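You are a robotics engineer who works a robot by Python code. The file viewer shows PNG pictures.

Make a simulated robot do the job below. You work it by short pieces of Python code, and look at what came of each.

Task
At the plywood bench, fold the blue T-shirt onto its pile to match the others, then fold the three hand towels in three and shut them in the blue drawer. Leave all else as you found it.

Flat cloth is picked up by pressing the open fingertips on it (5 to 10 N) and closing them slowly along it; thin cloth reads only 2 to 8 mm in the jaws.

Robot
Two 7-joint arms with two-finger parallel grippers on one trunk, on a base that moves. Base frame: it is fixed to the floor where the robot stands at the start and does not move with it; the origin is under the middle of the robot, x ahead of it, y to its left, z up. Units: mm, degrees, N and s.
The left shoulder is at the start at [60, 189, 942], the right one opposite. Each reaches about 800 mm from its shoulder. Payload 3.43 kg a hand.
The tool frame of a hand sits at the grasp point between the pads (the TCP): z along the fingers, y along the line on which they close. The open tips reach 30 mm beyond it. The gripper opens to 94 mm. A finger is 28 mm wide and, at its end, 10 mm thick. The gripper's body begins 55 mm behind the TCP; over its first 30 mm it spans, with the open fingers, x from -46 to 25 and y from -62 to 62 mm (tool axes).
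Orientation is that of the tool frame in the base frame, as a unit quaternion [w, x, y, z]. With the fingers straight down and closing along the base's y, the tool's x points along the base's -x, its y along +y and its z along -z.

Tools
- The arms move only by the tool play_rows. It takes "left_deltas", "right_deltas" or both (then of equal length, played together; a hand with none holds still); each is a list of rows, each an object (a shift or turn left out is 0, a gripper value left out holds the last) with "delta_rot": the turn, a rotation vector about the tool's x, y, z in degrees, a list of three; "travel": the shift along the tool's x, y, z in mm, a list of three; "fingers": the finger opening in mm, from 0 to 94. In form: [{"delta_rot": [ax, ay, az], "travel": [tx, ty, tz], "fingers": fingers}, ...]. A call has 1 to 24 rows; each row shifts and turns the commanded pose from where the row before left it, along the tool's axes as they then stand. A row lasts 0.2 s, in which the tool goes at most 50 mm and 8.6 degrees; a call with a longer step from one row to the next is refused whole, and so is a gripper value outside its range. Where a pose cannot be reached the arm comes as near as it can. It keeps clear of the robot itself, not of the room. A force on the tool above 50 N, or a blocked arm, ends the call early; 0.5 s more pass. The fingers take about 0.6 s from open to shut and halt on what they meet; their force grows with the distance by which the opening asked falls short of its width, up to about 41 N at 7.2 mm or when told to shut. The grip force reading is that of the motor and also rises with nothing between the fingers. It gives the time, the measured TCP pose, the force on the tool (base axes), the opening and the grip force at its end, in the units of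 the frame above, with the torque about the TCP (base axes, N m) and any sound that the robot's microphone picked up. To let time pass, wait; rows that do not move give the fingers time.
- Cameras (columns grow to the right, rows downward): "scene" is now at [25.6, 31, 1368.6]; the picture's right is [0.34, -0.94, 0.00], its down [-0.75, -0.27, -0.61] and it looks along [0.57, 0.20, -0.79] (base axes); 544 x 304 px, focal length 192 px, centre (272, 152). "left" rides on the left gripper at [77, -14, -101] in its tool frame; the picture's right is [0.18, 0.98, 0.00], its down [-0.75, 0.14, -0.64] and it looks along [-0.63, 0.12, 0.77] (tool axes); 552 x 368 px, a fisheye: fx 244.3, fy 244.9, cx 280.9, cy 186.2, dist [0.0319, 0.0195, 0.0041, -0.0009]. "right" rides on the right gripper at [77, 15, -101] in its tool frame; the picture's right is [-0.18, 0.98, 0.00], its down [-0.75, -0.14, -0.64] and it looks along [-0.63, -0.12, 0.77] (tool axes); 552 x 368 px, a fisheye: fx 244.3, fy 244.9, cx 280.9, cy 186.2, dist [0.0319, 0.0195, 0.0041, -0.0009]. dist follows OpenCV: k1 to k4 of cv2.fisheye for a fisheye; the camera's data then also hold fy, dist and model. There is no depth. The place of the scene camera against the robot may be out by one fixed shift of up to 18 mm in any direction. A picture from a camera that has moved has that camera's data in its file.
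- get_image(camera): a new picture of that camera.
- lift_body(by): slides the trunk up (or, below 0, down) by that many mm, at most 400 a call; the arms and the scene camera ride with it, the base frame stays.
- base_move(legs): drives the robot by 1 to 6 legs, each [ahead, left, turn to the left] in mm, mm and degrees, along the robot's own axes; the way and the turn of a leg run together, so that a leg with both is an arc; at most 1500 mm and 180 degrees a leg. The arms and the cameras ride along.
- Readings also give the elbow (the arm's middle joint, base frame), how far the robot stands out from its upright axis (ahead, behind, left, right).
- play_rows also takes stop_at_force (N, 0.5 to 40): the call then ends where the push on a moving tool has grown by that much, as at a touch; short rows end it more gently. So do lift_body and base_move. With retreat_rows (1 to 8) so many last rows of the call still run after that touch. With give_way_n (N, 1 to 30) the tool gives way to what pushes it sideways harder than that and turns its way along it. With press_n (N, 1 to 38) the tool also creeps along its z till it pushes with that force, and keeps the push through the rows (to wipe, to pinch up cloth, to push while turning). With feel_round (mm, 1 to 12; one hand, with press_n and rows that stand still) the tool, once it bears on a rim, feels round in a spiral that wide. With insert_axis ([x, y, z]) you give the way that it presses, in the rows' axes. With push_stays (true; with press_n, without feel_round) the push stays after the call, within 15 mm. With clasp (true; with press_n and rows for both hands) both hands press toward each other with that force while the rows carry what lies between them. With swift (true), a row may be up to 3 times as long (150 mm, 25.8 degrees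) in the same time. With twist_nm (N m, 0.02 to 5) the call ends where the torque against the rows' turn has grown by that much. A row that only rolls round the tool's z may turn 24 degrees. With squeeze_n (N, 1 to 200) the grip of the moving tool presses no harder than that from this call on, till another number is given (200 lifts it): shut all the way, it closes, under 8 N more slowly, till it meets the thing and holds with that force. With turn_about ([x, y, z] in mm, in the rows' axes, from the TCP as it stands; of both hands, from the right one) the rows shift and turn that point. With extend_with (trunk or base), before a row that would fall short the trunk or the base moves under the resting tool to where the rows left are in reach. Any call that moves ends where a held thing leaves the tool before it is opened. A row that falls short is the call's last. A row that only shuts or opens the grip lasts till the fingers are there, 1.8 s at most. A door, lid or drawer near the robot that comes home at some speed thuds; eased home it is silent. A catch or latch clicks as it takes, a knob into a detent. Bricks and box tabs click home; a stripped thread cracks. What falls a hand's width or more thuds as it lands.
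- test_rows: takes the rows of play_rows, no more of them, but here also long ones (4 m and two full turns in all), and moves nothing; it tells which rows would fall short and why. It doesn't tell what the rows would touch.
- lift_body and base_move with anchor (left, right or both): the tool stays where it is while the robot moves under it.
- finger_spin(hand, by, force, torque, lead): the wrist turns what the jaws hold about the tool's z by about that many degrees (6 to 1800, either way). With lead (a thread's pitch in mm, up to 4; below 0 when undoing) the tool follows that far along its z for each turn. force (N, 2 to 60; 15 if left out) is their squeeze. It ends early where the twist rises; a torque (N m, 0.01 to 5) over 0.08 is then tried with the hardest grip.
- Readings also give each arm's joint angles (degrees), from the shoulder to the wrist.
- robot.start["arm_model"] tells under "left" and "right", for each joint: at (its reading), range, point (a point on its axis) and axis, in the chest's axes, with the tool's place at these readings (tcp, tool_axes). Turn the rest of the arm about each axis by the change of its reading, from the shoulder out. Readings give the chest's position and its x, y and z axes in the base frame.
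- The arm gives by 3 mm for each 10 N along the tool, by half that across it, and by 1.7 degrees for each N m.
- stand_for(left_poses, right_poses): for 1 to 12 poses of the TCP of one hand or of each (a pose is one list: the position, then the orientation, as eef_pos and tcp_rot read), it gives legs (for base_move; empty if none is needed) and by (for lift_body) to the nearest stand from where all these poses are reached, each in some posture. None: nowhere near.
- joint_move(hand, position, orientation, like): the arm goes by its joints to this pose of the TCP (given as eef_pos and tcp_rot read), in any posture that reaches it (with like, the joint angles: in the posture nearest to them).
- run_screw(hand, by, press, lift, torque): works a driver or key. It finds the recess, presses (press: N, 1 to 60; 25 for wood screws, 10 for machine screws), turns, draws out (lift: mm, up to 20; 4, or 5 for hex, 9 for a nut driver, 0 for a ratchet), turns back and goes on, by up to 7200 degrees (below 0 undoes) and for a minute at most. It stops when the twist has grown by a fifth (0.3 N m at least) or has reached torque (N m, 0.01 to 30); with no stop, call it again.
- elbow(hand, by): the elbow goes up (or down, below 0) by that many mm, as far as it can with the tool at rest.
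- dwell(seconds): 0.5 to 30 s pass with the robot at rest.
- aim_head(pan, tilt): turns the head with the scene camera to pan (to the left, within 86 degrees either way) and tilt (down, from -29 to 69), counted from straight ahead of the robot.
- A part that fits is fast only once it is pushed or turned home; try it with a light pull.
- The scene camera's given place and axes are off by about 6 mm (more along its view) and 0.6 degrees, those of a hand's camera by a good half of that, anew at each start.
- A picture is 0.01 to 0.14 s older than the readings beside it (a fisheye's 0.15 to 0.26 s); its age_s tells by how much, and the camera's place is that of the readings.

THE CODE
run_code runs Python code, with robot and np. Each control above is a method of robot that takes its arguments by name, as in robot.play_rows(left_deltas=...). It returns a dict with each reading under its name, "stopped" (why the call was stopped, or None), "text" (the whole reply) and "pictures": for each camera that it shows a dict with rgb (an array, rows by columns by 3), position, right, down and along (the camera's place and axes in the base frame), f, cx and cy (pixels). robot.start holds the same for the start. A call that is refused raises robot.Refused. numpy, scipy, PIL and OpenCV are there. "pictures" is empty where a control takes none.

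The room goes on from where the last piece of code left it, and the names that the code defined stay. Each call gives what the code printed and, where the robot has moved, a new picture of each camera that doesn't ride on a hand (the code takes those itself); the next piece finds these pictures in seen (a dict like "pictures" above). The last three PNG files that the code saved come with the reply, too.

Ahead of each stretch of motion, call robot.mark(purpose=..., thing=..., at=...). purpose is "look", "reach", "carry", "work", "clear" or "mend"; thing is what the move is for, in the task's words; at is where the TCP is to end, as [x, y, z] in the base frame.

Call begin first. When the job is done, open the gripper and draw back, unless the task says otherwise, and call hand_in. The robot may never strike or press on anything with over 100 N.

Request:
begin()

```text
The code runs in /workdir/runs/start0.
clock: 0.0
left_eef_pos: [442.8, 324.6, 880.9]
left_tcp_rot: [-0.003, -0.002, 1.0, -0.003]
left_ft_force: [0.0, 0.0, 0.0]
left_torque: [0.0, 0.0, 0.0]
left_gripper_width: 94.0
left_finger_force: 0.1
left_joint angles: [19.6, 25.5, -0.9, 100.9, 0.2, 54.9, -19.5]
left_elbow: [216.0, 244.0, 1216.1]
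right_eef_pos: [341.6, -62.1, 918.7]
right_tcp_rot: [-0.003, -0.003, 1.0, -0.003]
right_ft_force: [0.0, 0.0, 0.0]
right_torque: [0.0, 0.0, 0.0]
right_gripper_width: 94.0
right_finger_force: 0.1
right_joint angles: [-24.4, 3.0, 6.3, 115.9, -0.3, 55.3, 24.2]
right_elbow: [122.0, -161.0, 1252.1]
trunk travel left (down, up): [-514.0, 476.0]
robot x, y, heading: [0.8, -1.7, -0.0]
stands out: [490.0, 230.0, 390.0, 280.0]
chest position: [1.1, 0.4, 941.9]
chest axes: [[1.0, 0.0, -0.0012], [0.0, 1.0, -0.0007], [0.0012, 0.0007, 1.0]]
head pan, tilt: [19.7, 52.5]
at 0 s; pictures: scene
```

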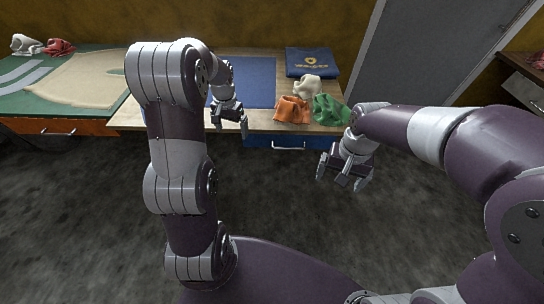

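```python
import numpy as np, cv2
from PIL import Image
print(robot.start.keys())
print({k:v for k,v in robot.start.items() if k not in ('pictures','text')})
print([m for m in dir(robot) if not m.startswith('_')])
def save(p,name,s=3):
    im=Image.fromarray(p['rgb']); im=im.resize((im.width*s,im.height*s),Image.LANCZOS); im.save(name)
r=robot.get_image(camera='scene'); print(r.keys()); 
p=r['pictures']['scene']; print({k:v for k,v in p.items() if k!='rgb'})
save(p,'scene.png')
for c in ('left','right'):
    r=robot.get_image(camera=c); p=r['pictures'][c]; print({k:v for k,v in p.items() if k!='rgb'}); save(p,c+'.png',2)
```

```text
dict_keys(['stopped', 'text', 'clock', 'left_eef_pos', 'left_tcp_rot', 'left_ft_force', 'left_torque', 'left_gripper_width', 'left_finger_force', 'left_joint angles', 'left_elbow', 'right_eef_pos', 'right_tcp_rot', 'right_ft_force', 'right_torque', 'right_gripper_width', 'right_finger_force', 'right_joint angles', 'right_elbow', 'trunk travel left (down, up)', 'robot x, y, heading', 'stands out', 'chest position', 'chest axes', 'head pan, tilt', 'pictures', 'arm_model'])
{'stopped': None, 'clock': 0.0, 'left_eef_pos': [442.8, 324.6, 880.9], 'left_tcp_rot': [-0.003, -0.002, 1.0, -0.003], 'left_ft_force': [0.0, 0.0, 0.0], 'left_torque': [0.0, 0.0, 0.0], 'left_gripper_width': 94.0, 'left_finger_force': 0.1, 'left_joint angles': [19.6, 25.5, -0.9, 100.9, 0.2, 54.9, -19.5], 'left_elbow': [216.0, 244.0, 1216.1], 'right_eef_pos': [341.6, -62.1, 918.7], 'right_tcp_rot': [-0.003, -0.003, 1.0, -0.003], 'right_ft_force': [0.0, 0.0, 0.0], 'right_torque': [0.0, 0.0, 0.0], 'right_gripper_width': 94.0, 'right_finger_force': 0.1, 'right_joint angles': [-24.4, 3.0, 6.3, 115.9, -0.3, 55.3, 24.2], 'right_elbow': [122.0, -161.0, 1252.1], 'trunk travel left (down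, up)': [-514.0, 476.0], 'robot x, y, heading': [0.8, -1.7, -0.0], 'stands out': [490.0, 230.0, 390.0, 280.0], 'chest position': [1.1, 0.4, 941.9], 'chest axes': [[1.0, 0.0, -0.0012], [0.0, 1.0, -0.0007], [0.0012, 0.0007, 1.0]], 'head pan, tilt': [19.7, 52.5], 'arm_model': {'left': {'at': [19.58, 25.46, -0.93, 100.9, 0.19, 54.91, -19.51], 'range': [[-129.0, 129.0], [-18.0, 155.0], [-26.0, 95.0], [2.0, 147.0], [-164.0, 164.0], [-115.0, 55.0], [-172.0, 172.0]], 'point': [[59.0, 188.3, -99.4], [58.8, 188.2, 0.6], [123.0, 211.0, 144.0], [214.6, 243.6, 274.2], [300.0, 274.0, 252.4], [441.4, 324.3, 146.0], [441.1, 324.0, 76.0]], 'axis': [[-0.0012, -0.0007, 1.0], [-0.3352, 0.9422, 0.0002], [-0.3352, 0.9422, 0.0002], [-0.3352, 0.9422, 0.0002], [-0.7684, -0.2735, 0.5786], [-0.337, 0.9415, -0.0025], [0.0035, 0.0039, 1.0]], 'slides': [False, False, False, False, False, False, False], 'tcp': [440.7, 323.5, -59.0], 'tool_axes': [[-1.0, -0.0031, 0.0035], [-0.0031, 1.0, -0.0039], [-0.0035, -0.0039, -1.0]]}, 'right': {'at': [-24.39, 2.96, 6.26, 115.93, -0.29, 55.26, 24.21], 'range': [[-129.0, 129.0], [-18.0, 155.0], [-26.0, 95.0], [2.0, 147.0], [-164.0, 164.0], [-115.0, 55.0], [-172.0, 172.0]], 'point': [[59.0, -189.4, -99.7], [58.8, -189.5, 0.3], [66.1, -186.2, 158.9], [120.3, -161.6, 310.1], [202.9, -124.2, 288.8], [340.0, -62.0, 183.1], [339.8, -62.4, 113.1]], 'axis': [[0.0012, 0.0007, -1.0], [-0.413, 0.9107, 0.0001], [-0.413, 0.9107, 0.0001], [-0.413, 0.9107, 0.0001], [0.7453, 0.3381, -0.5746], [-0.4156, 0.9095, -0.004], [-0.0035, -0.006, -1.0]], 'slides': [False, False, False, False, False, False, False], 'tcp': [339.3, -63.2, -21.9], 'tool_axes': [[-1.0, -0.0061, 0.0036], [-0.0061, 1.0, -0.006], [-0.0035, -0.006, -1.0]]}}}
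['Refused', 'start']
dict_keys(['stopped', 'text', 'taken', 'pictures'])
{'position': array([  25.6,   31. , 1368.6]), 'right': array([ 3.370e-01, -9.415e-01,  2.000e-04]), 'down': array([-0.7476, -0.2677, -0.6078]), 'along': array([ 0.5723,  0.2047, -0.7941]), 'f': 192.3, 'cx': 272.0, 'cy': 152.0, 'age_s': 0.089}
{'position': array([366.2, 310.6, 982.6]), 'right': array([-0.1871,  0.9823, -0.0031]), 'down': array([0.7568, 0.1461, 0.6371]), 'along': array([ 0.6262,  0.1168, -0.7708]), 'f': 244.3, 'cx': 280.9, 'cy': 186.2, 'fy': 244.9, 'dist': array([ 0.0319,  0.0195,  0.0041, -0.0009]), 'model': 'fisheye', 'age_s': 0.202}
{'position': array([ 264. ,  -46.8, 1020.3]), 'right': array([ 0.1783,  0.984 , -0.0072]), 'down': array([ 0.7581, -0.1327,  0.6385]), 'along': array([ 0.6273, -0.1193, -0.7696]), 'f': 244.3, 'cx': 280.9, 'cy': 186.2, 'fy': 244.9, 'dist': array([ 0.0319,  0.0195,  0.0041, -0.0009]), 'model': 'fisheye', 'age_s': 0.188}
at 0 s; pictures: scene.png, left.png, right.png
```

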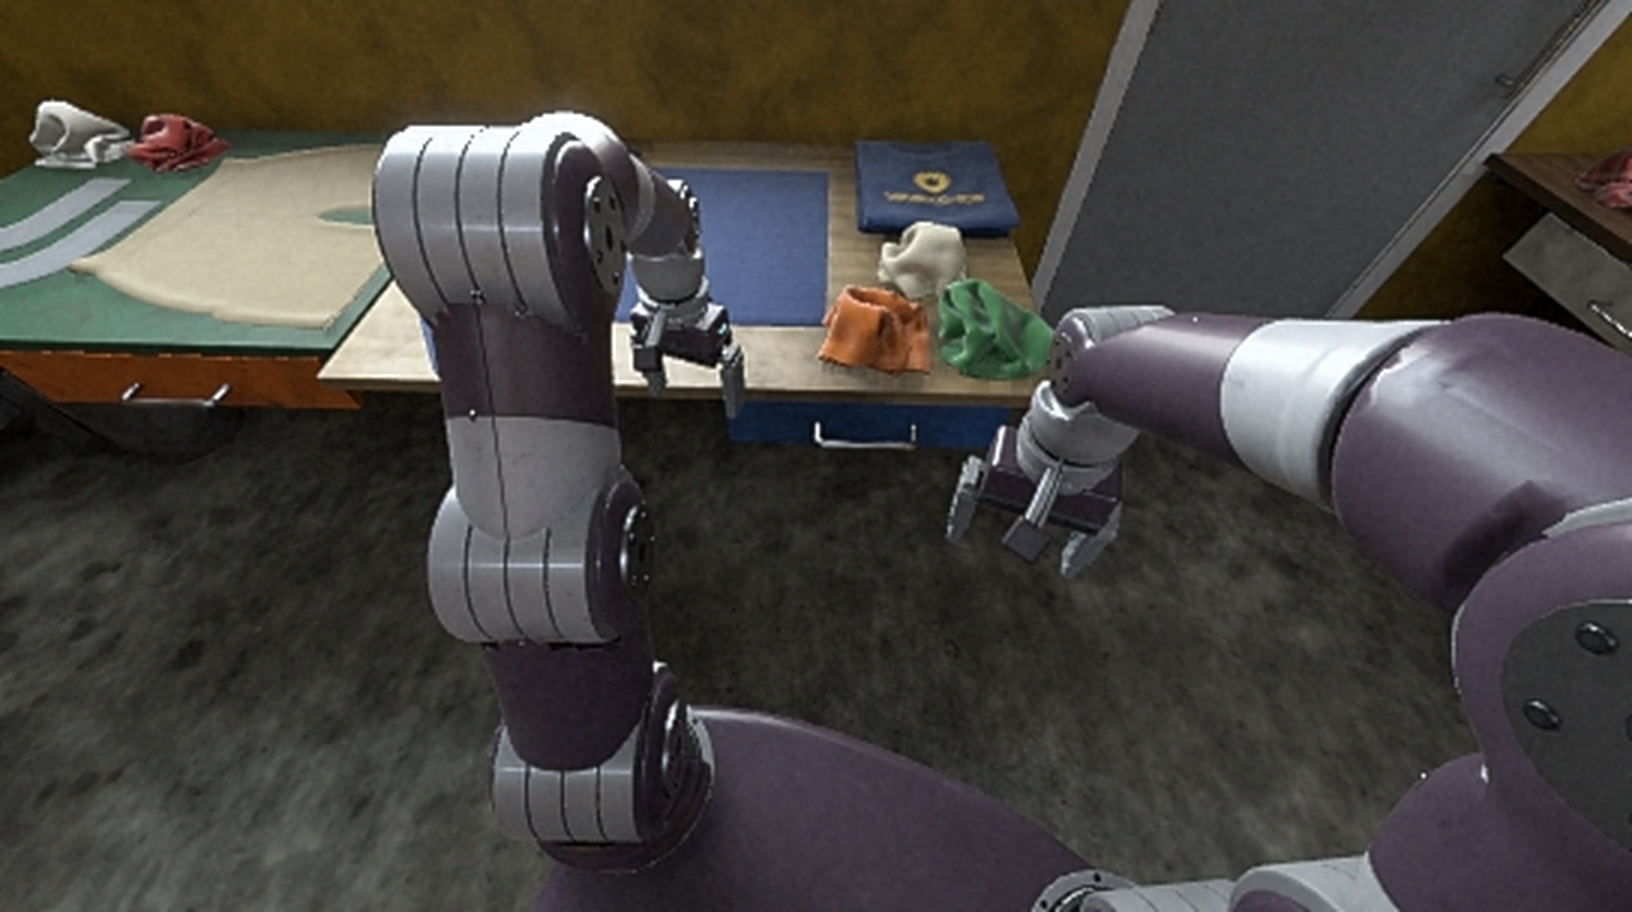

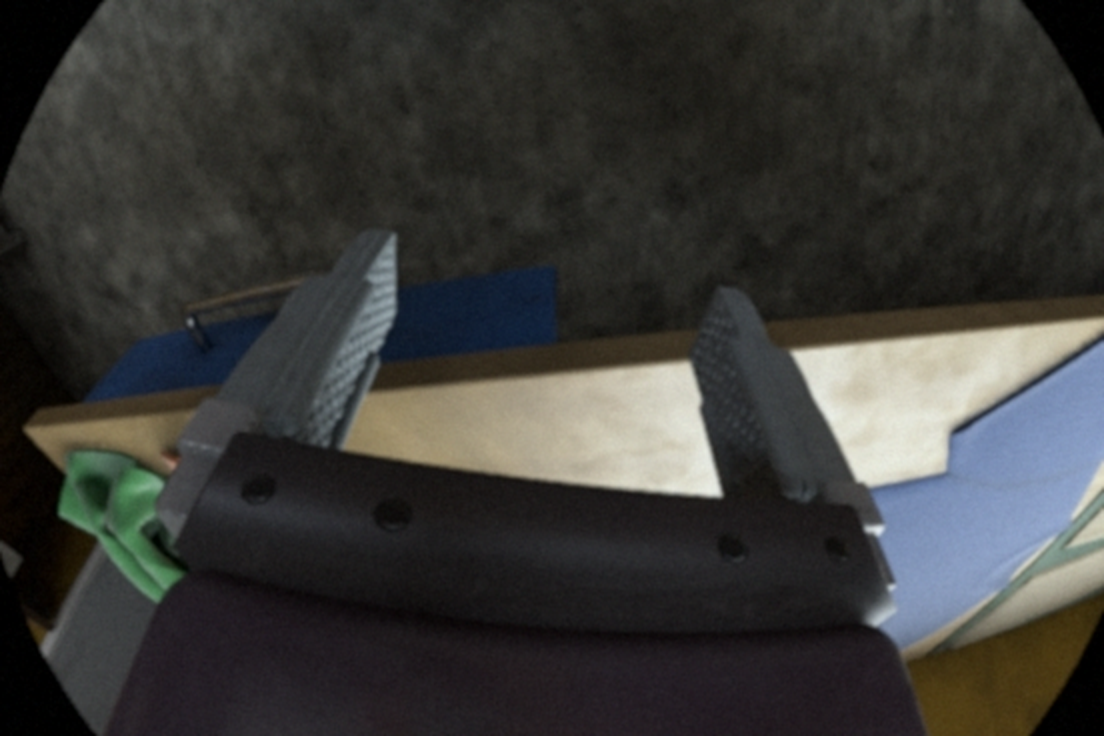

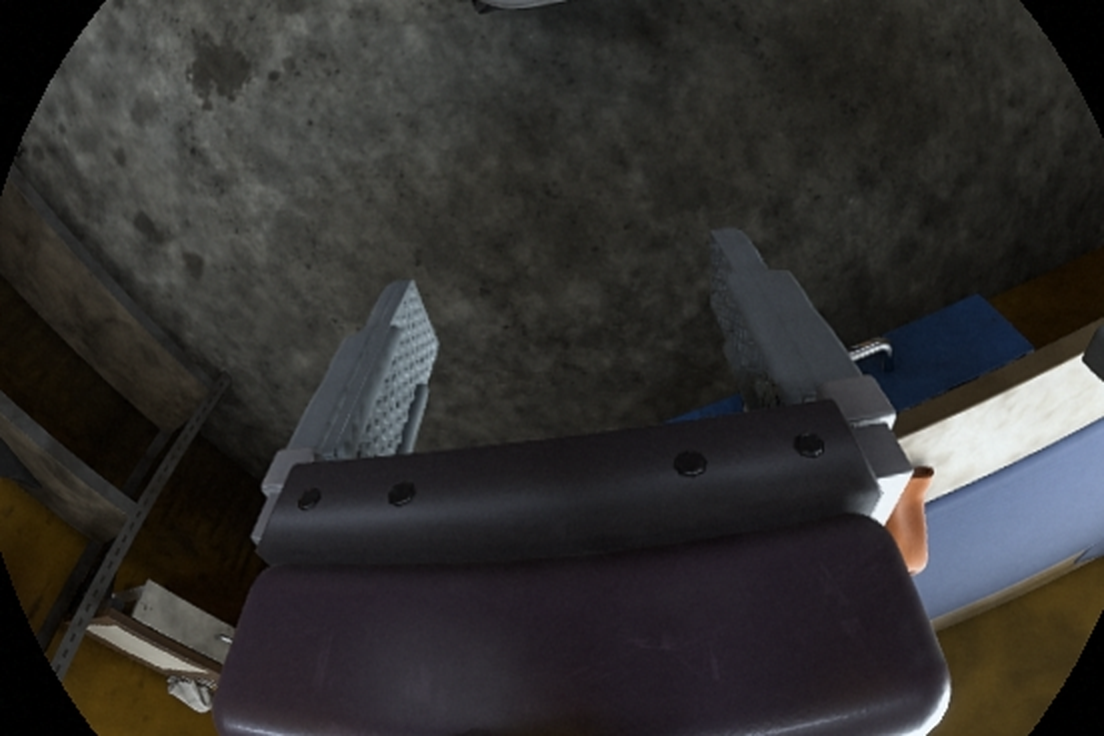

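```python
from scipy.spatial.transform import Rotation as Rot
def ray(p,u,v):
    if p.get('model')=='fisheye':
        K=np.array([[p['f'],0,p['cx']],[0,p['fy'],p['cy']],[0,0,1.]])
        xd=(u-p['cx'])/p['f']; yd=(v-p['cy'])/p['fy']; td=np.hypot(xd,yd); t=td; k=p['dist']
        for _ in range(20):
            f=t*(1+k[0]*t**2+k[1]*t**4+k[2]*t**6+k[3]*t**8)-td
            df=1+3*k[0]*t**2+5*k[1]*t**4+7*k[2]*t**6+9*k[3]*t**8
            t-=f/df
        s=np.sin(t)/max(td,1e-9); c=np.array([xd*s,yd*s,np.cos(t)])
    else:
        c=np.array([(u-p['cx'])/p['f'],(v-p['cy'])/p['f'],1.])
    d=c[0]*np.array(p['right'])+c[1]*np.array(p['down'])+c[2]*np.array(p['along'])
    return np.array(p['position'],float),d/np.linalg.norm(d)
def proj(p,X):
    X=np.asarray(X,float); D=X-np.array(p['position'])
    x=D@np.array(p['right']); y=D@np.array(p['down']); z=D@np.array(p['along'])
    if p.get('model')=='fisheye':
        r=np.hypot(x,y); t=np.arctan2(r,z); k=p['dist']
        td=t*(1+k[0]*t**2+k[1]*t**4+k[2]*t**6+k[3]*t**8)
        return np.stack([p['cx']+p['f']*td*x/np.maximum(r,1e-9),p['cy']+p['fy']*td*y/np.maximum(r,1e-9)],-1)
    z=np.maximum(z,1e-3)
    return np.stack([p['cx']+p['f']*x/z,p['cy']+p['f']*y/z],-1)
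def onz(p,u,v,z):
    o,d=ray(p,u,v); return o+d*(z-o[2])/d[2]
def tri(obs):
    A=np.zeros((3,3)); b=np.zeros(3); rs=[ray(*o) for o in obs]
    for o,d in rs:
        M=np.eye(3)-np.outer(d,d); A+=M; b+=M@o
    X=np.linalg.solve(A,b)
    return X.round(1),[round(float(np.linalg.norm(np.cross(X-o,d))),1) for o,d in rs]
def pic(c): return robot.get_image(camera=c)['pictures'][c]
S0,L0,R0=pic('scene'),pic('left'),pic('right')
def s3(u,v,s=3): return ((u+.5)/s-.5,(v+.5)/s-.5)
print('drawer BL',tri([(S0,*s3(730,441)),(L0,*s3(556,267,2)),(R0,*s3(978,295,2))]))
print('handle R',tri([(S0,*s3(912,445)),(L0,*s3(190,308,2))]))
print('handle L',tri([(S0,*s3(818,442)),(R0,*s3(888,343,2))]))
for z in (700,720,740,760,780,800):
    print(z,'scene edge',onz(S0,*s3(320,378),z).round(),onz(S0,*s3(1000,395),z).round(),'left',onz(L0,*s3(25,428,2),z).round(),onz(L0,*s3(1100,317,2),z).round(), 'right',onz(R0,*s3(900,437,2),z).round(),onz(R0,*s3(1080,357,2),z).round())
def crop(p,box,name,s=6):
    im=Image.fromarray(p['rgb']).crop(box); im=im.resize((im.width*s,im.height*s),Image.BICUBIC); im.save(name)
crop(S0,(200,35,370,160),'c1.png',8)
```

```text
drawer BL (array([523.4, 342.2, 664.6]), [11.6, 7.7, 4.3])
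handle R (array([557.4,  76.2, 729.7]), [4.5, 4.5])
handle L (array([548.1, 214.8, 687.5]), [3.4, 3.4])
700 scene edge [ 387. 1021.  700.] [722. -29. 700.] left [ 831. -349.  700.] [422. 872. 700.] right [684. 264. 700.] [608. 519. 700.]
720 scene edge [376. 991. 720.] [702. -27. 720.] left [ 798. -302.  720.] [418. 832. 720.] right [658. 245. 720.] [586. 484. 720.]
740 scene edge [365. 961. 740.] [681. -25. 740.] left [ 765. -255.  740.] [414. 792. 740.] right [631. 225. 740.] [565. 448. 740.]
760 scene edge [355. 932. 760.] [660. -23. 760.] left [ 732. -209.  760.] [410. 752. 760.] right [605. 206. 760.] [543. 413. 760.]
780 scene edge [344. 902. 780.] [639. -22. 780.] left [ 699. -162.  780.] [406. 713. 780.] right [579. 187. 780.] [522. 378. 780.]
800 scene edge [333. 873. 800.] [618. -20. 800.] left [ 666. -115.  800.] [402. 673. 800.] right [553. 167. 800.] [500. 342. 800.]
at 0 s; pictures: c1.png
```

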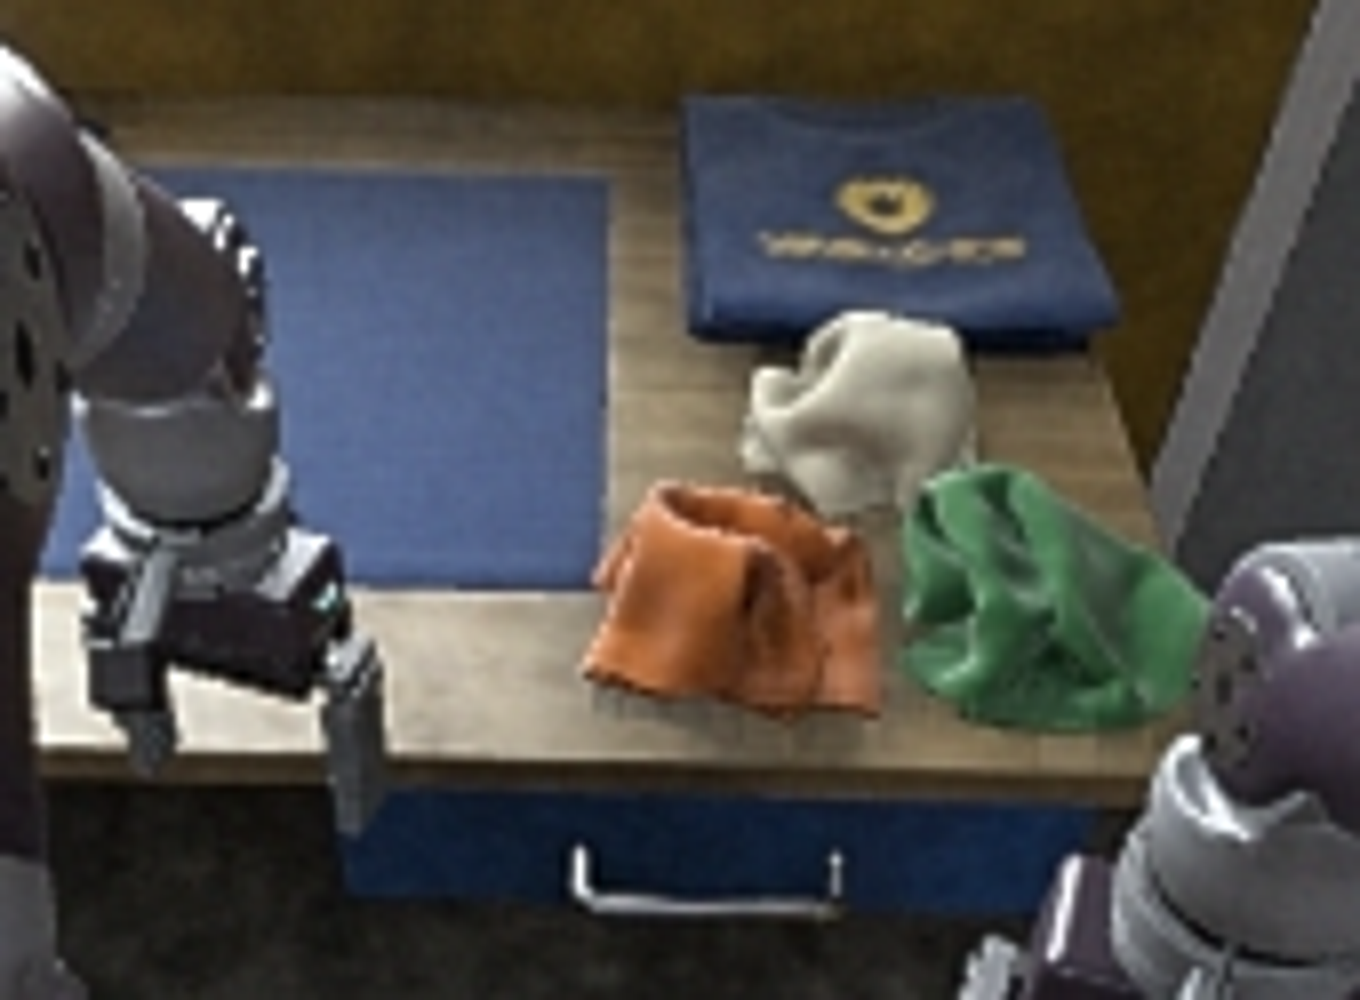

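```python
from PIL import ImageDraw
TH=np.radians(18.0)
def setframe(th,org):
    global TH,N_,U_,ORG
    TH=th; N_=np.array([np.cos(th),np.sin(th),0]); U_=np.array([-np.sin(th),np.cos(th),0]); ORG=np.array([org[0],org[1],0.])
setframe(TH,(0,0))
def W(a,b,z): return ORG+a*N_+b*U_+np.array([0,0,z])
def B(X): X=np.asarray(X,float)-ORG; return np.array([X@N_,X@U_,X[2]])
def ortho(p,z,ar,br,name=None,s=1.0,grid=50,gain=1.0):
    aa=np.arange(ar[1],ar[0],-1/s); bb=np.arange(br[1],br[0],-1/s)
    A,Bb=np.meshgrid(aa,bb,indexing='ij')
    X=ORG+A[...,None]*N_+Bb[...,None]*U_+np.array([0,0,z])
    uv=proj(p,X).astype(np.float32)
    im=cv2.remap(p['rgb'],uv[...,0],uv[...,1],cv2.INTER_CUBIC,borderValue=(0,0,0))
    im=np.clip(im*gain,0,255).astype(np.uint8)
    if name is None: return im
    I=Image.fromarray(im).convert('RGBA'); O=Image.new('RGBA',I.size,(0,0,0,0)); d=ImageDraw.Draw(O)
    if grid:
        for a in range(int(np.ceil(ar[0]/grid))*grid,int(ar[1])+1,grid):
            y=(ar[1]-a)*s; d.line([(0,y),(I.width,y)],fill=(255,255,0,90 if a%100==0 else 40)); d.text((2,y),str(a),fill=(255,255,0,255))
        for b in range(int(np.ceil(br[0]/grid))*grid,int(br[1])+1,grid):
            x=(br[1]-b)*s; d.line([(x,0),(x,I.height)],fill=(255,255,0,90 if b%100==0 else 40)); d.text((x+2,2),str(b),fill=(255,255,0,255))
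    Image.alpha_composite(I,O).convert('RGB').save(name)
    return im
ortho(S0,788,(450,1400),(-500,1000),'o1.png',1.0);
ortho(L0,788,(450,1400),(-500,1000),'o2.png',1.0);
```

```text
at 0 s; pictures: o1.png, o2.png
```

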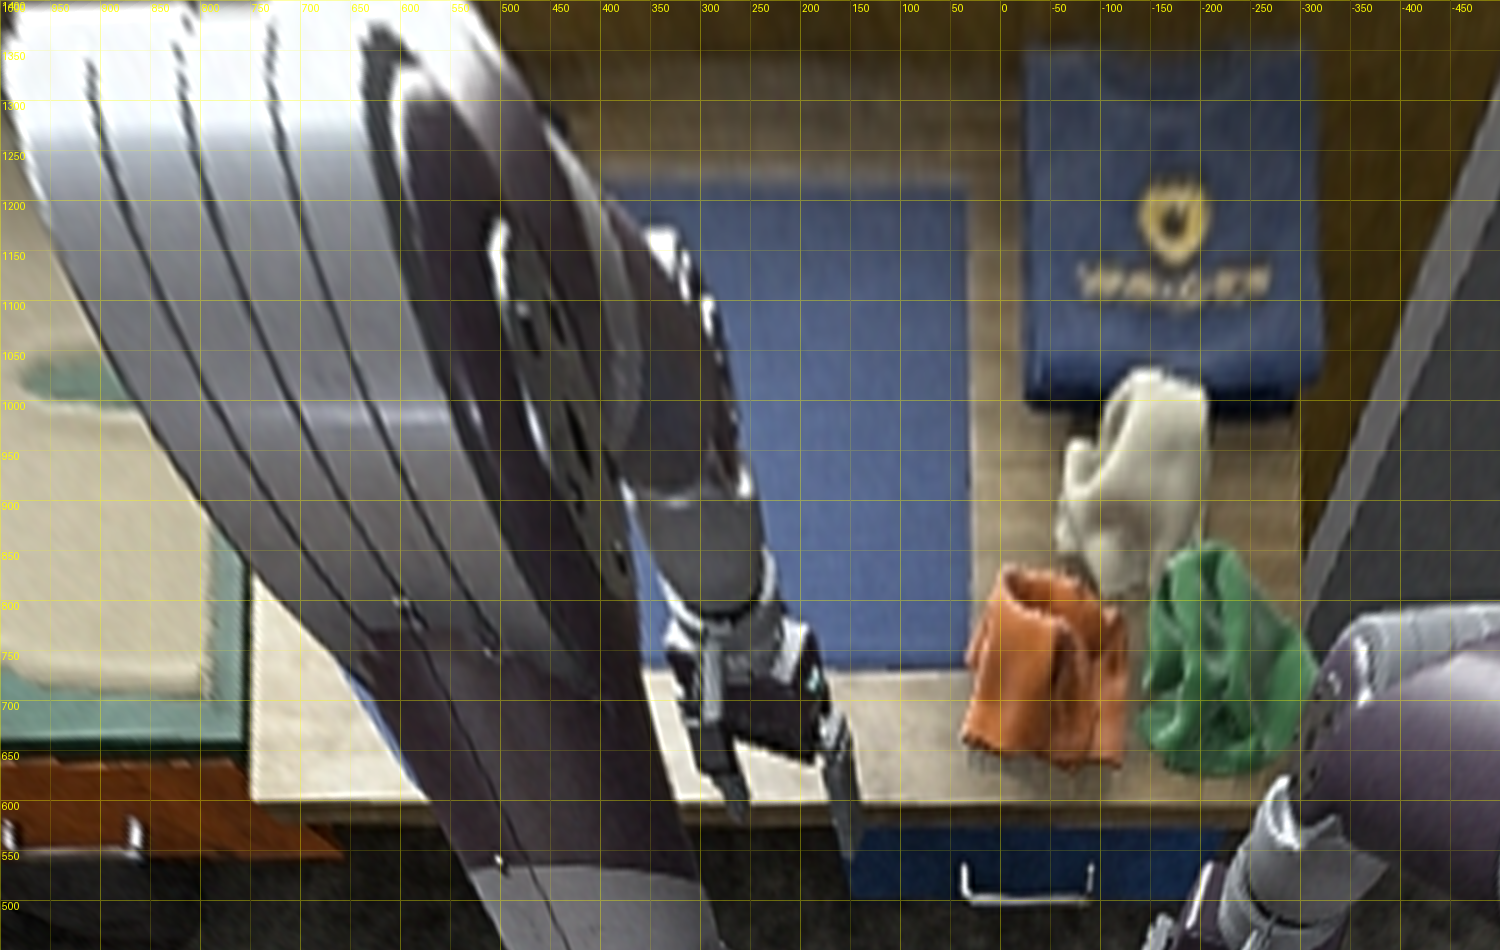

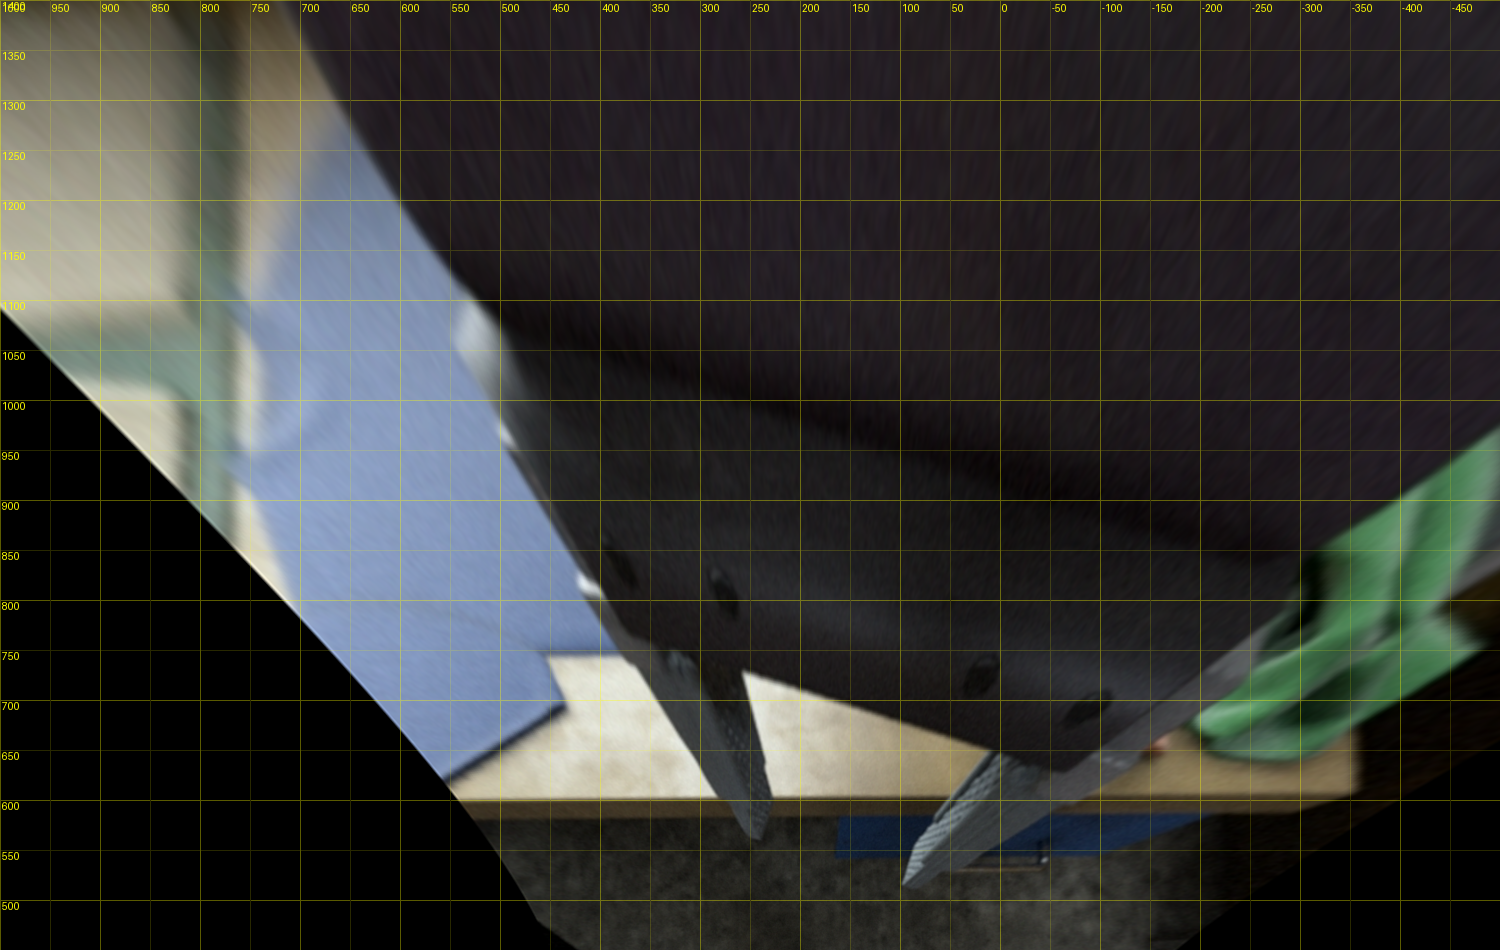

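```python
ortho(R0,0,(-600,1600),(-1800,800),'o1.png',0.5,grid=100,gain=1.6);
ortho(S0,0,(-600,1600),(-1800,800),'o2.png',0.5,grid=100,gain=1.6);
for z in (0,100,200,300,400): print(z,onz(R0,*s3(520,9,2),z).round(),onz(R0,*s3(478,12,2),z).round())
for z in (800,840,880): print('chest',z,onz(S0,*s3(720,708),z).round(),onz(S0,*s3(900,760),z).round(),onz(S0,*s3(1085,868),z).round())
print(robot.start['text'])
```

```text
0 [ 213. -126.    0.] [ 201. -204.    0.]
100 [ 218. -118.  100.] [ 207. -189.  100.]
200 [ 223. -110.  200.] [ 213. -173.  200.]
300 [ 228. -102.  300.] [ 219. -158.  300.]
400 [233. -95. 400.] [ 226. -143.  400.]
chest 800 [128. 163. 800.] [142.  -5. 800.] [ 117. -165.  800.]
chest 840 [121. 154. 840.] [134.  -3. 840.] [ 110. -151.  840.]
chest 880 [113. 145. 880.] [126.  -0. 880.] [ 104. -138.  880.]
clock: 0.0
left_eef_pos: [442.8, 324.6, 880.9]
left_tcp_rot: [-0.003, -0.002, 1.0, -0.003]
left_ft_force: [0.0, 0.0, 0.0]
left_torque: [0.0, 0.0, 0.0]
left_gripper_width: 94.0
left_finger_force: 0.1
left_joint angles: [19.6, 25.5, -0.9, 100.9, 0.2, 54.9, -19.5]
left_elbow: [216.0, 244.0, 1216.1]
right_eef_pos: [341.6, -62.1, 918.7]
right_tcp_rot: [-0.003, -0.003, 1.0, -0.003]
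right_ft_force: [0.0, 0.0, 0.0]
right_torque: [0.0, 0.0, 0.0]
right_gripper_width: 94.0
right_finger_force: 0.1
right_joint angles: [-24.4, 3.0, 6.3, 115.9, -0.3, 55.3, 24.2]
right_elbow: [122.0, -161.0, 1252.1]
trunk travel left (down, up): [-514.0, 476.0]
robot x, y, heading: [0.8, -1.7, -0.0]
stands out: [490.0, 230.0, 390.0, 280.0]
chest position: [1.1, 0.4, 941.9]
chest axes: [[1.0, 0.0, -0.0012], [0.0, 1.0, -0.0007], [0.0012, 0.0007, 1.0]]
head pan, tilt: [19.7, 52.5]
at 0 s; pictures: o1.png, o2.png
```

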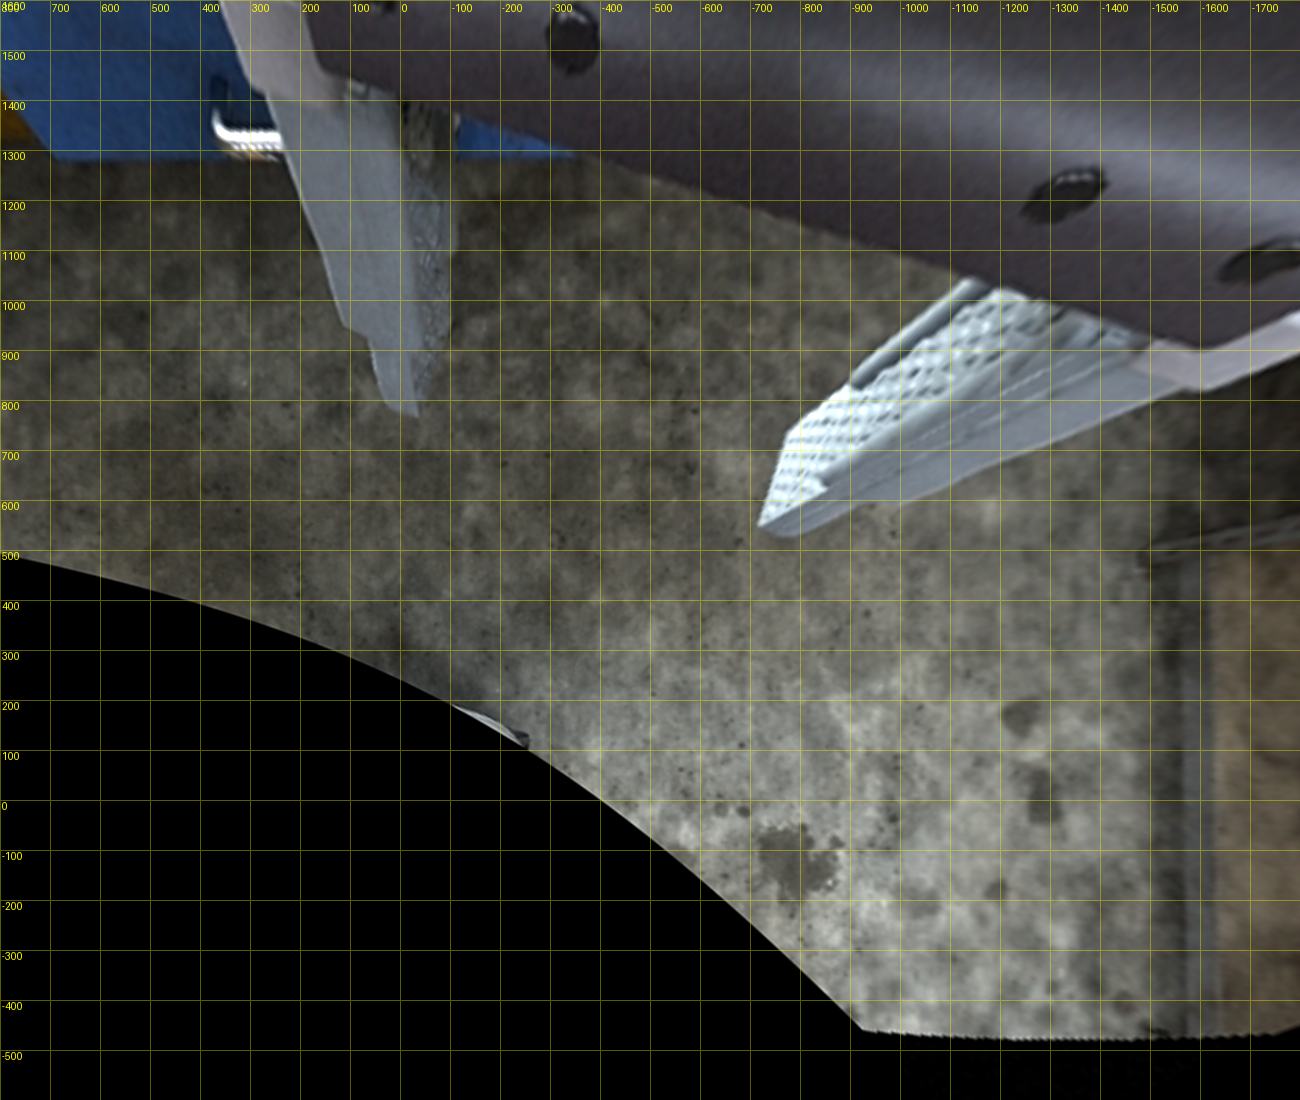

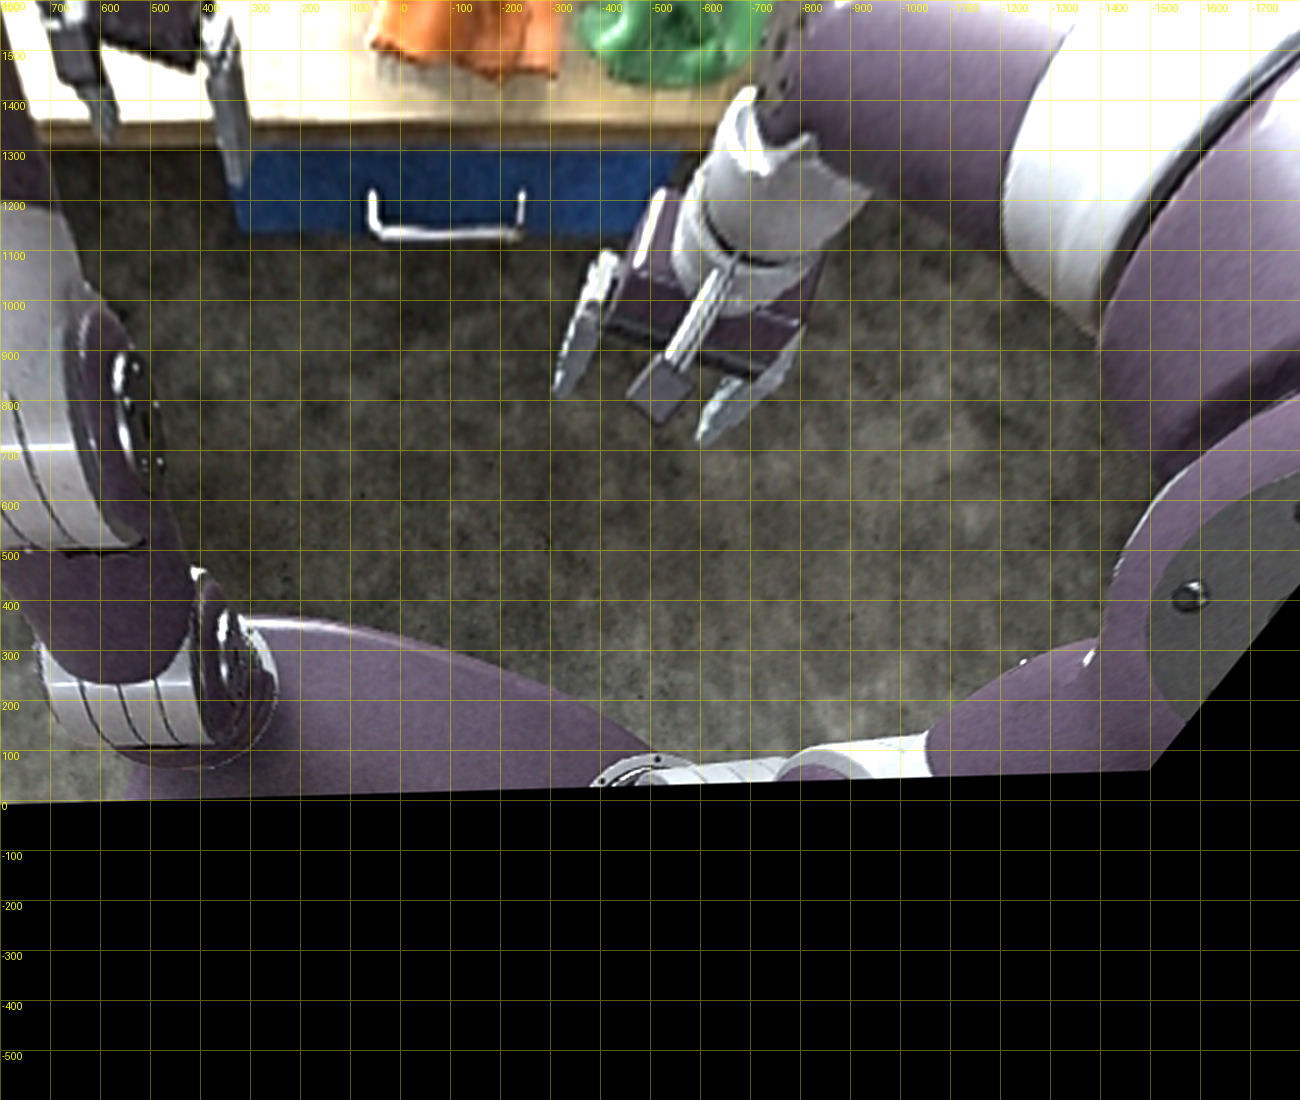

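```python
ST=dict(robot.start)
def upd(r,show=True):
    for k,v in r.items():
        if k not in ('pictures',): ST[k]=v
    if show: rep(r)
    return r
def q2R(q): return Rot.from_quat([q[1],q[2],q[3],q[0]]).as_matrix()
def R2q(R): q=Rot.from_matrix(R).as_quat(); return [float(q[3]),float(q[0]),float(q[1]),float(q[2])]
def basepose():
    x,y,h=ST['robot x, y, heading']; p=B([x,y,0]); return np.array([p[0],p[1],h-np.degrees(TH)])
def rep(r=None):
    if r is not None and r.get('stopped'): print('STOPPED:',r['stopped'])
    for h in ('left','right'):
        print(h,'ab z',B(ST[h+'_eef_pos']).round(1),'F',ST[h+'_ft_force'],'w',ST[h+'_gripper_width'],'g',ST[h+'_finger_force'],'q',np.round(ST[h+'_joint angles']).astype(int).tolist())
    print('t',ST['clock'],'base',basepose().round(1),'chest z',ST['chest position'][2])
    if r is not None:
        ex=[l for l in r['text'].split('\n') if not any(l.startswith(k) for k in ('clock','left_','right_','trunk travel','robot x','stands out','chest ','head pan'))]
        if ex: print('  |',' / '.join(ex))
def leg_to(a,b,phi,frm=None):
    c=basepose() if frm is None else np.array(frm,float); t=np.radians(c[2]); d=np.array([a,b])-c[:2]
    return [float(d@[np.cos(t),np.sin(t)]),float(d@[-np.sin(t),np.cos(t)]),float(phi-c[2])]
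print(leg_to(215,300,0))
robot.mark(purpose='reach',thing='blue T-shirt',at=W(690,520,1120).tolist())
r=upd(robot.lift_body(by=240))
r=upd(robot.base_move(legs=[leg_to(215,300,0)]))
r=upd(robot.aim_head(pan=0,tilt=52))
S1=pic('scene'); save(S1,'scene.png'); ortho(S1,795,(450,1400),(-500,1000),'o1.png',1.0);
```

```text
[110.97205269097381, 353.45560867915975, 18.0]
left ab z [ 521.3  171.8 1120.8] F [0.1, 0.1, -0.1] w 94.0 g 0.1 q [20, 26, -3, 102, 0, 55, -20]
right ab z [ 305.3 -164.2 1158.3] F [0.0, -0.3, 0.2] w 94.0 g 0.1 q [-24, 3, 5, 116, 0, 55, 24]
t 3.3 base [  0.2  -1.9 -18. ] chest z 1181.0
left ab z [ 604.6  665.2 1121.1] F [-0.1, 0.1, 0.1] w 94.0 g 0.1 q [20, 26, -3, 102, 0, 55, -20]
right ab z [ 506.5  277.7 1159. ] F [0.3, 0.0, 0.0] w 94.0 g 0.1 q [-24, 3, 5, 116, 0, 55, 24]
t 6.3 base [166.8 339.9   0.5] chest z 1181.0
left ab z [ 604.8  665.1 1120.9] F [-0.1, 0.1, 0.1] w 94.0 g 0.1 q [20, 26, -3, 102, 0, 55, -20]
right ab z [ 506.9  277.6 1158.9] F [0.4, 0.0, 0.3] w 94.0 g 0.0 q [-24, 4, 5, 116, 0, 55, 24]
t 7.5 base [166.8 339.9   0.5] chest z 1181.0
at 8 s; pictures: scene, scene.png, o1.png
```

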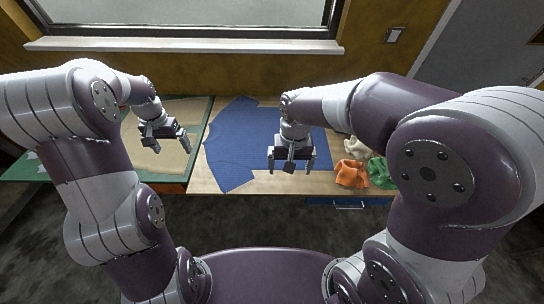

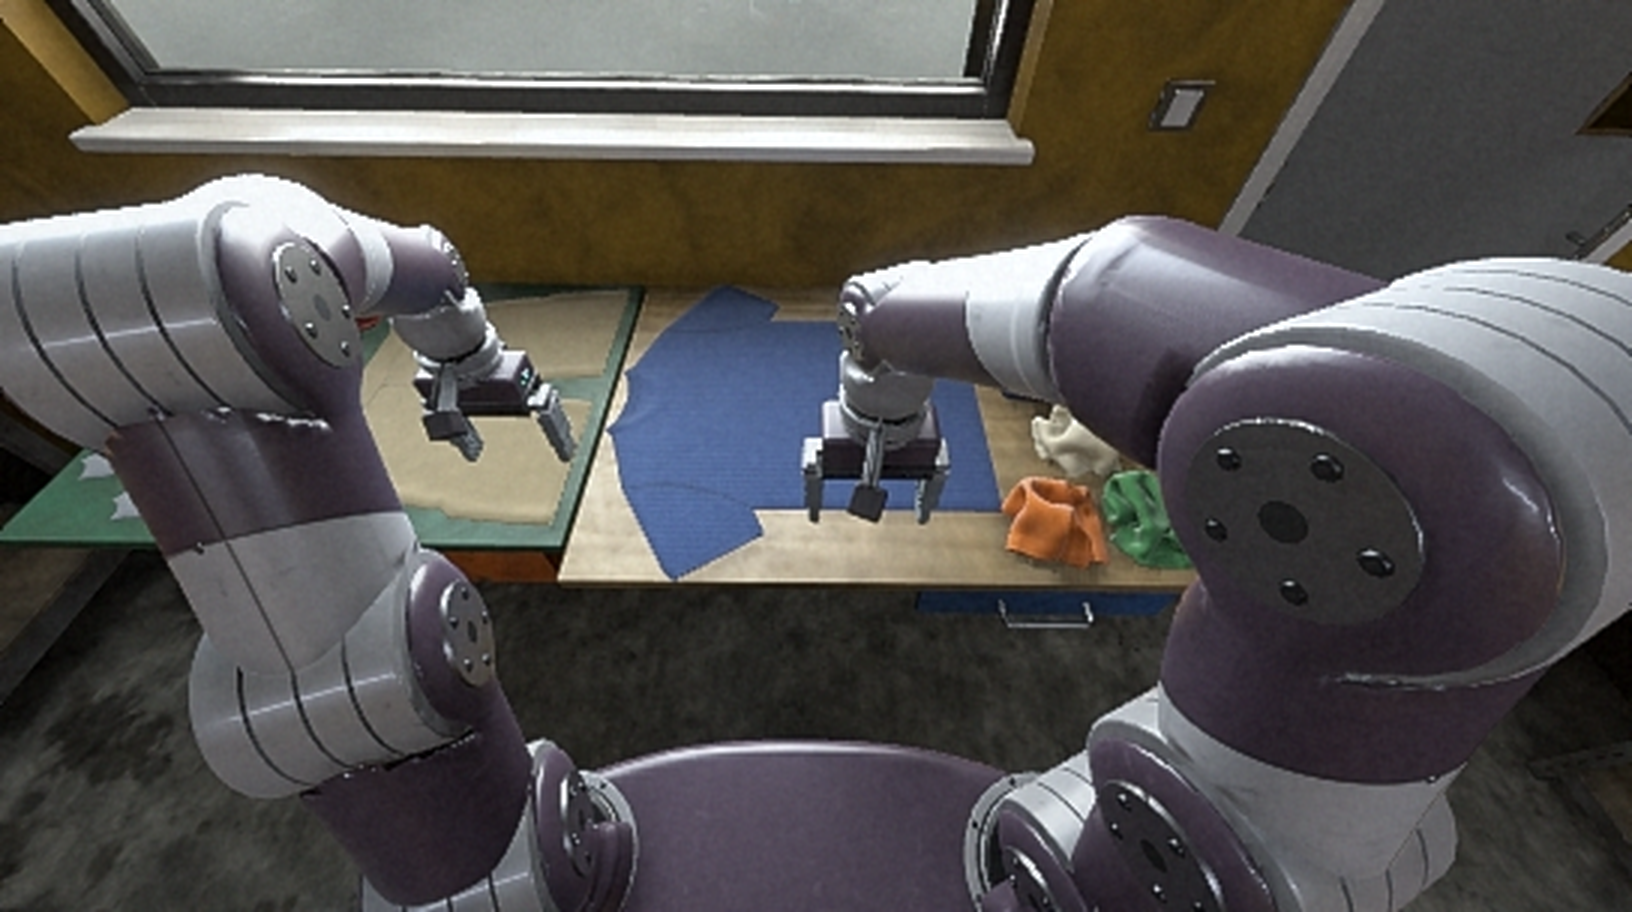

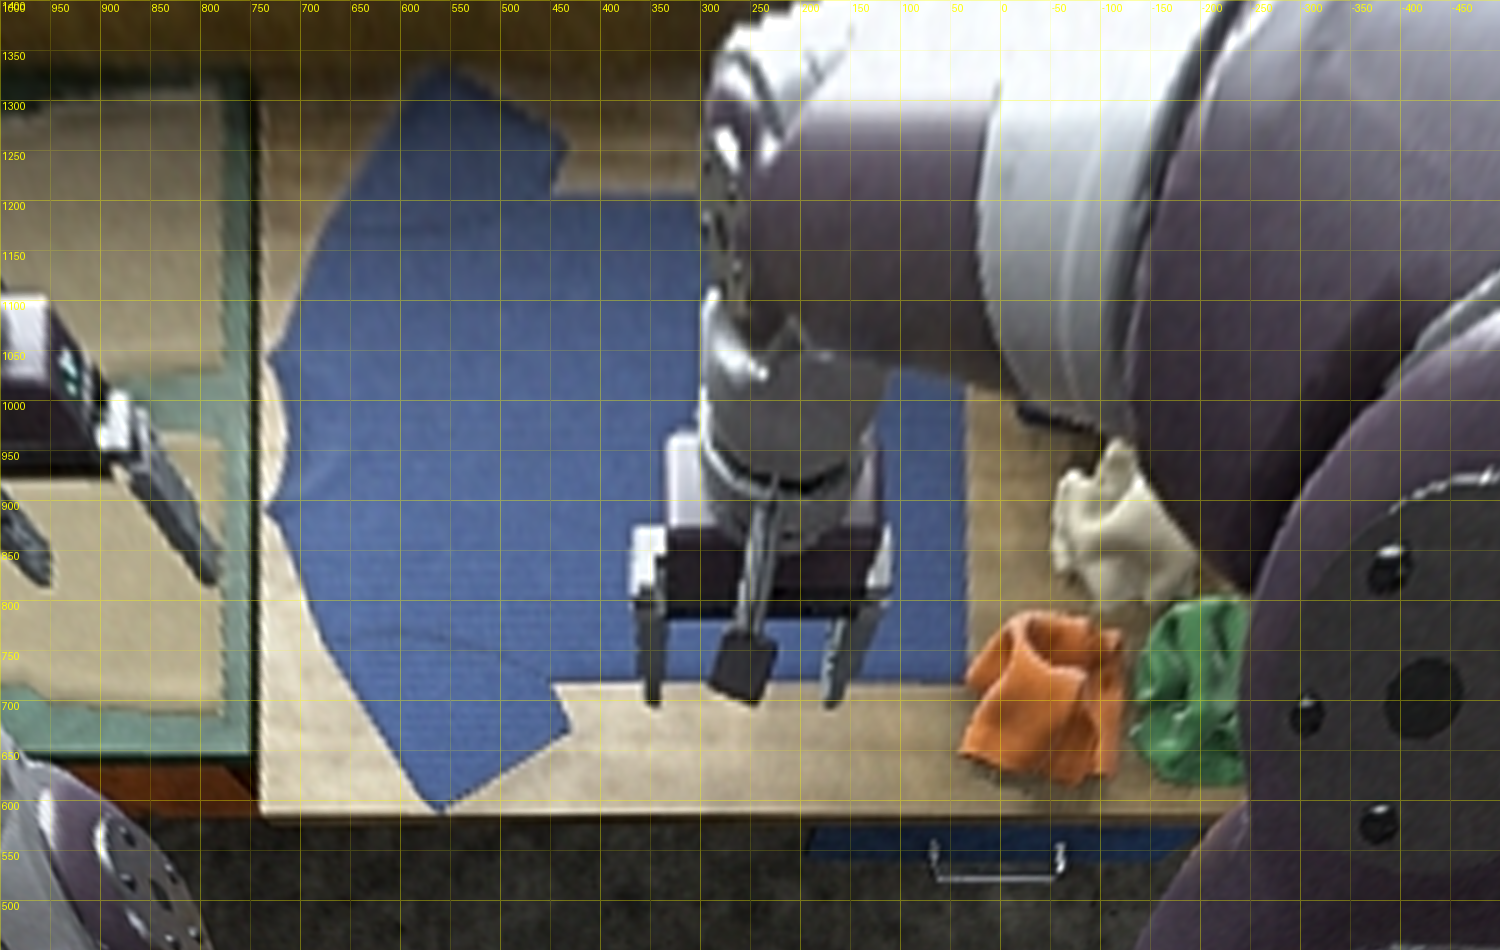

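```python
def leg_to(a,b,phi,frm=None):
    c=basepose() if frm is None else np.array(frm,float); t=np.radians(c[2]); d=np.array([a,b])-c[:2]
    x,y=d@[np.cos(t),np.sin(t)],d@[-np.sin(t),np.cos(t)]; w=np.radians(phi-c[2])
    if abs(w)>1e-3:
        V=np.array([[np.sin(w),-(1-np.cos(w))],[1-np.cos(w),np.sin(w)]])/w; x,y=np.linalg.solve(V,[x,y])
    return [float(x),float(y),float(np.degrees(w))]
L1,R1=pic('left'),pic('right')
save(R1,'right.png',2)
ortho(L1,795,(450,1400),(-500,1000),'o1.png',1.0);ortho(R1,795,(450,1400),(-500,1000),'o2.png',1.0);
```

```text
at 8 s; pictures: right.png, o1.png, o2.png
```

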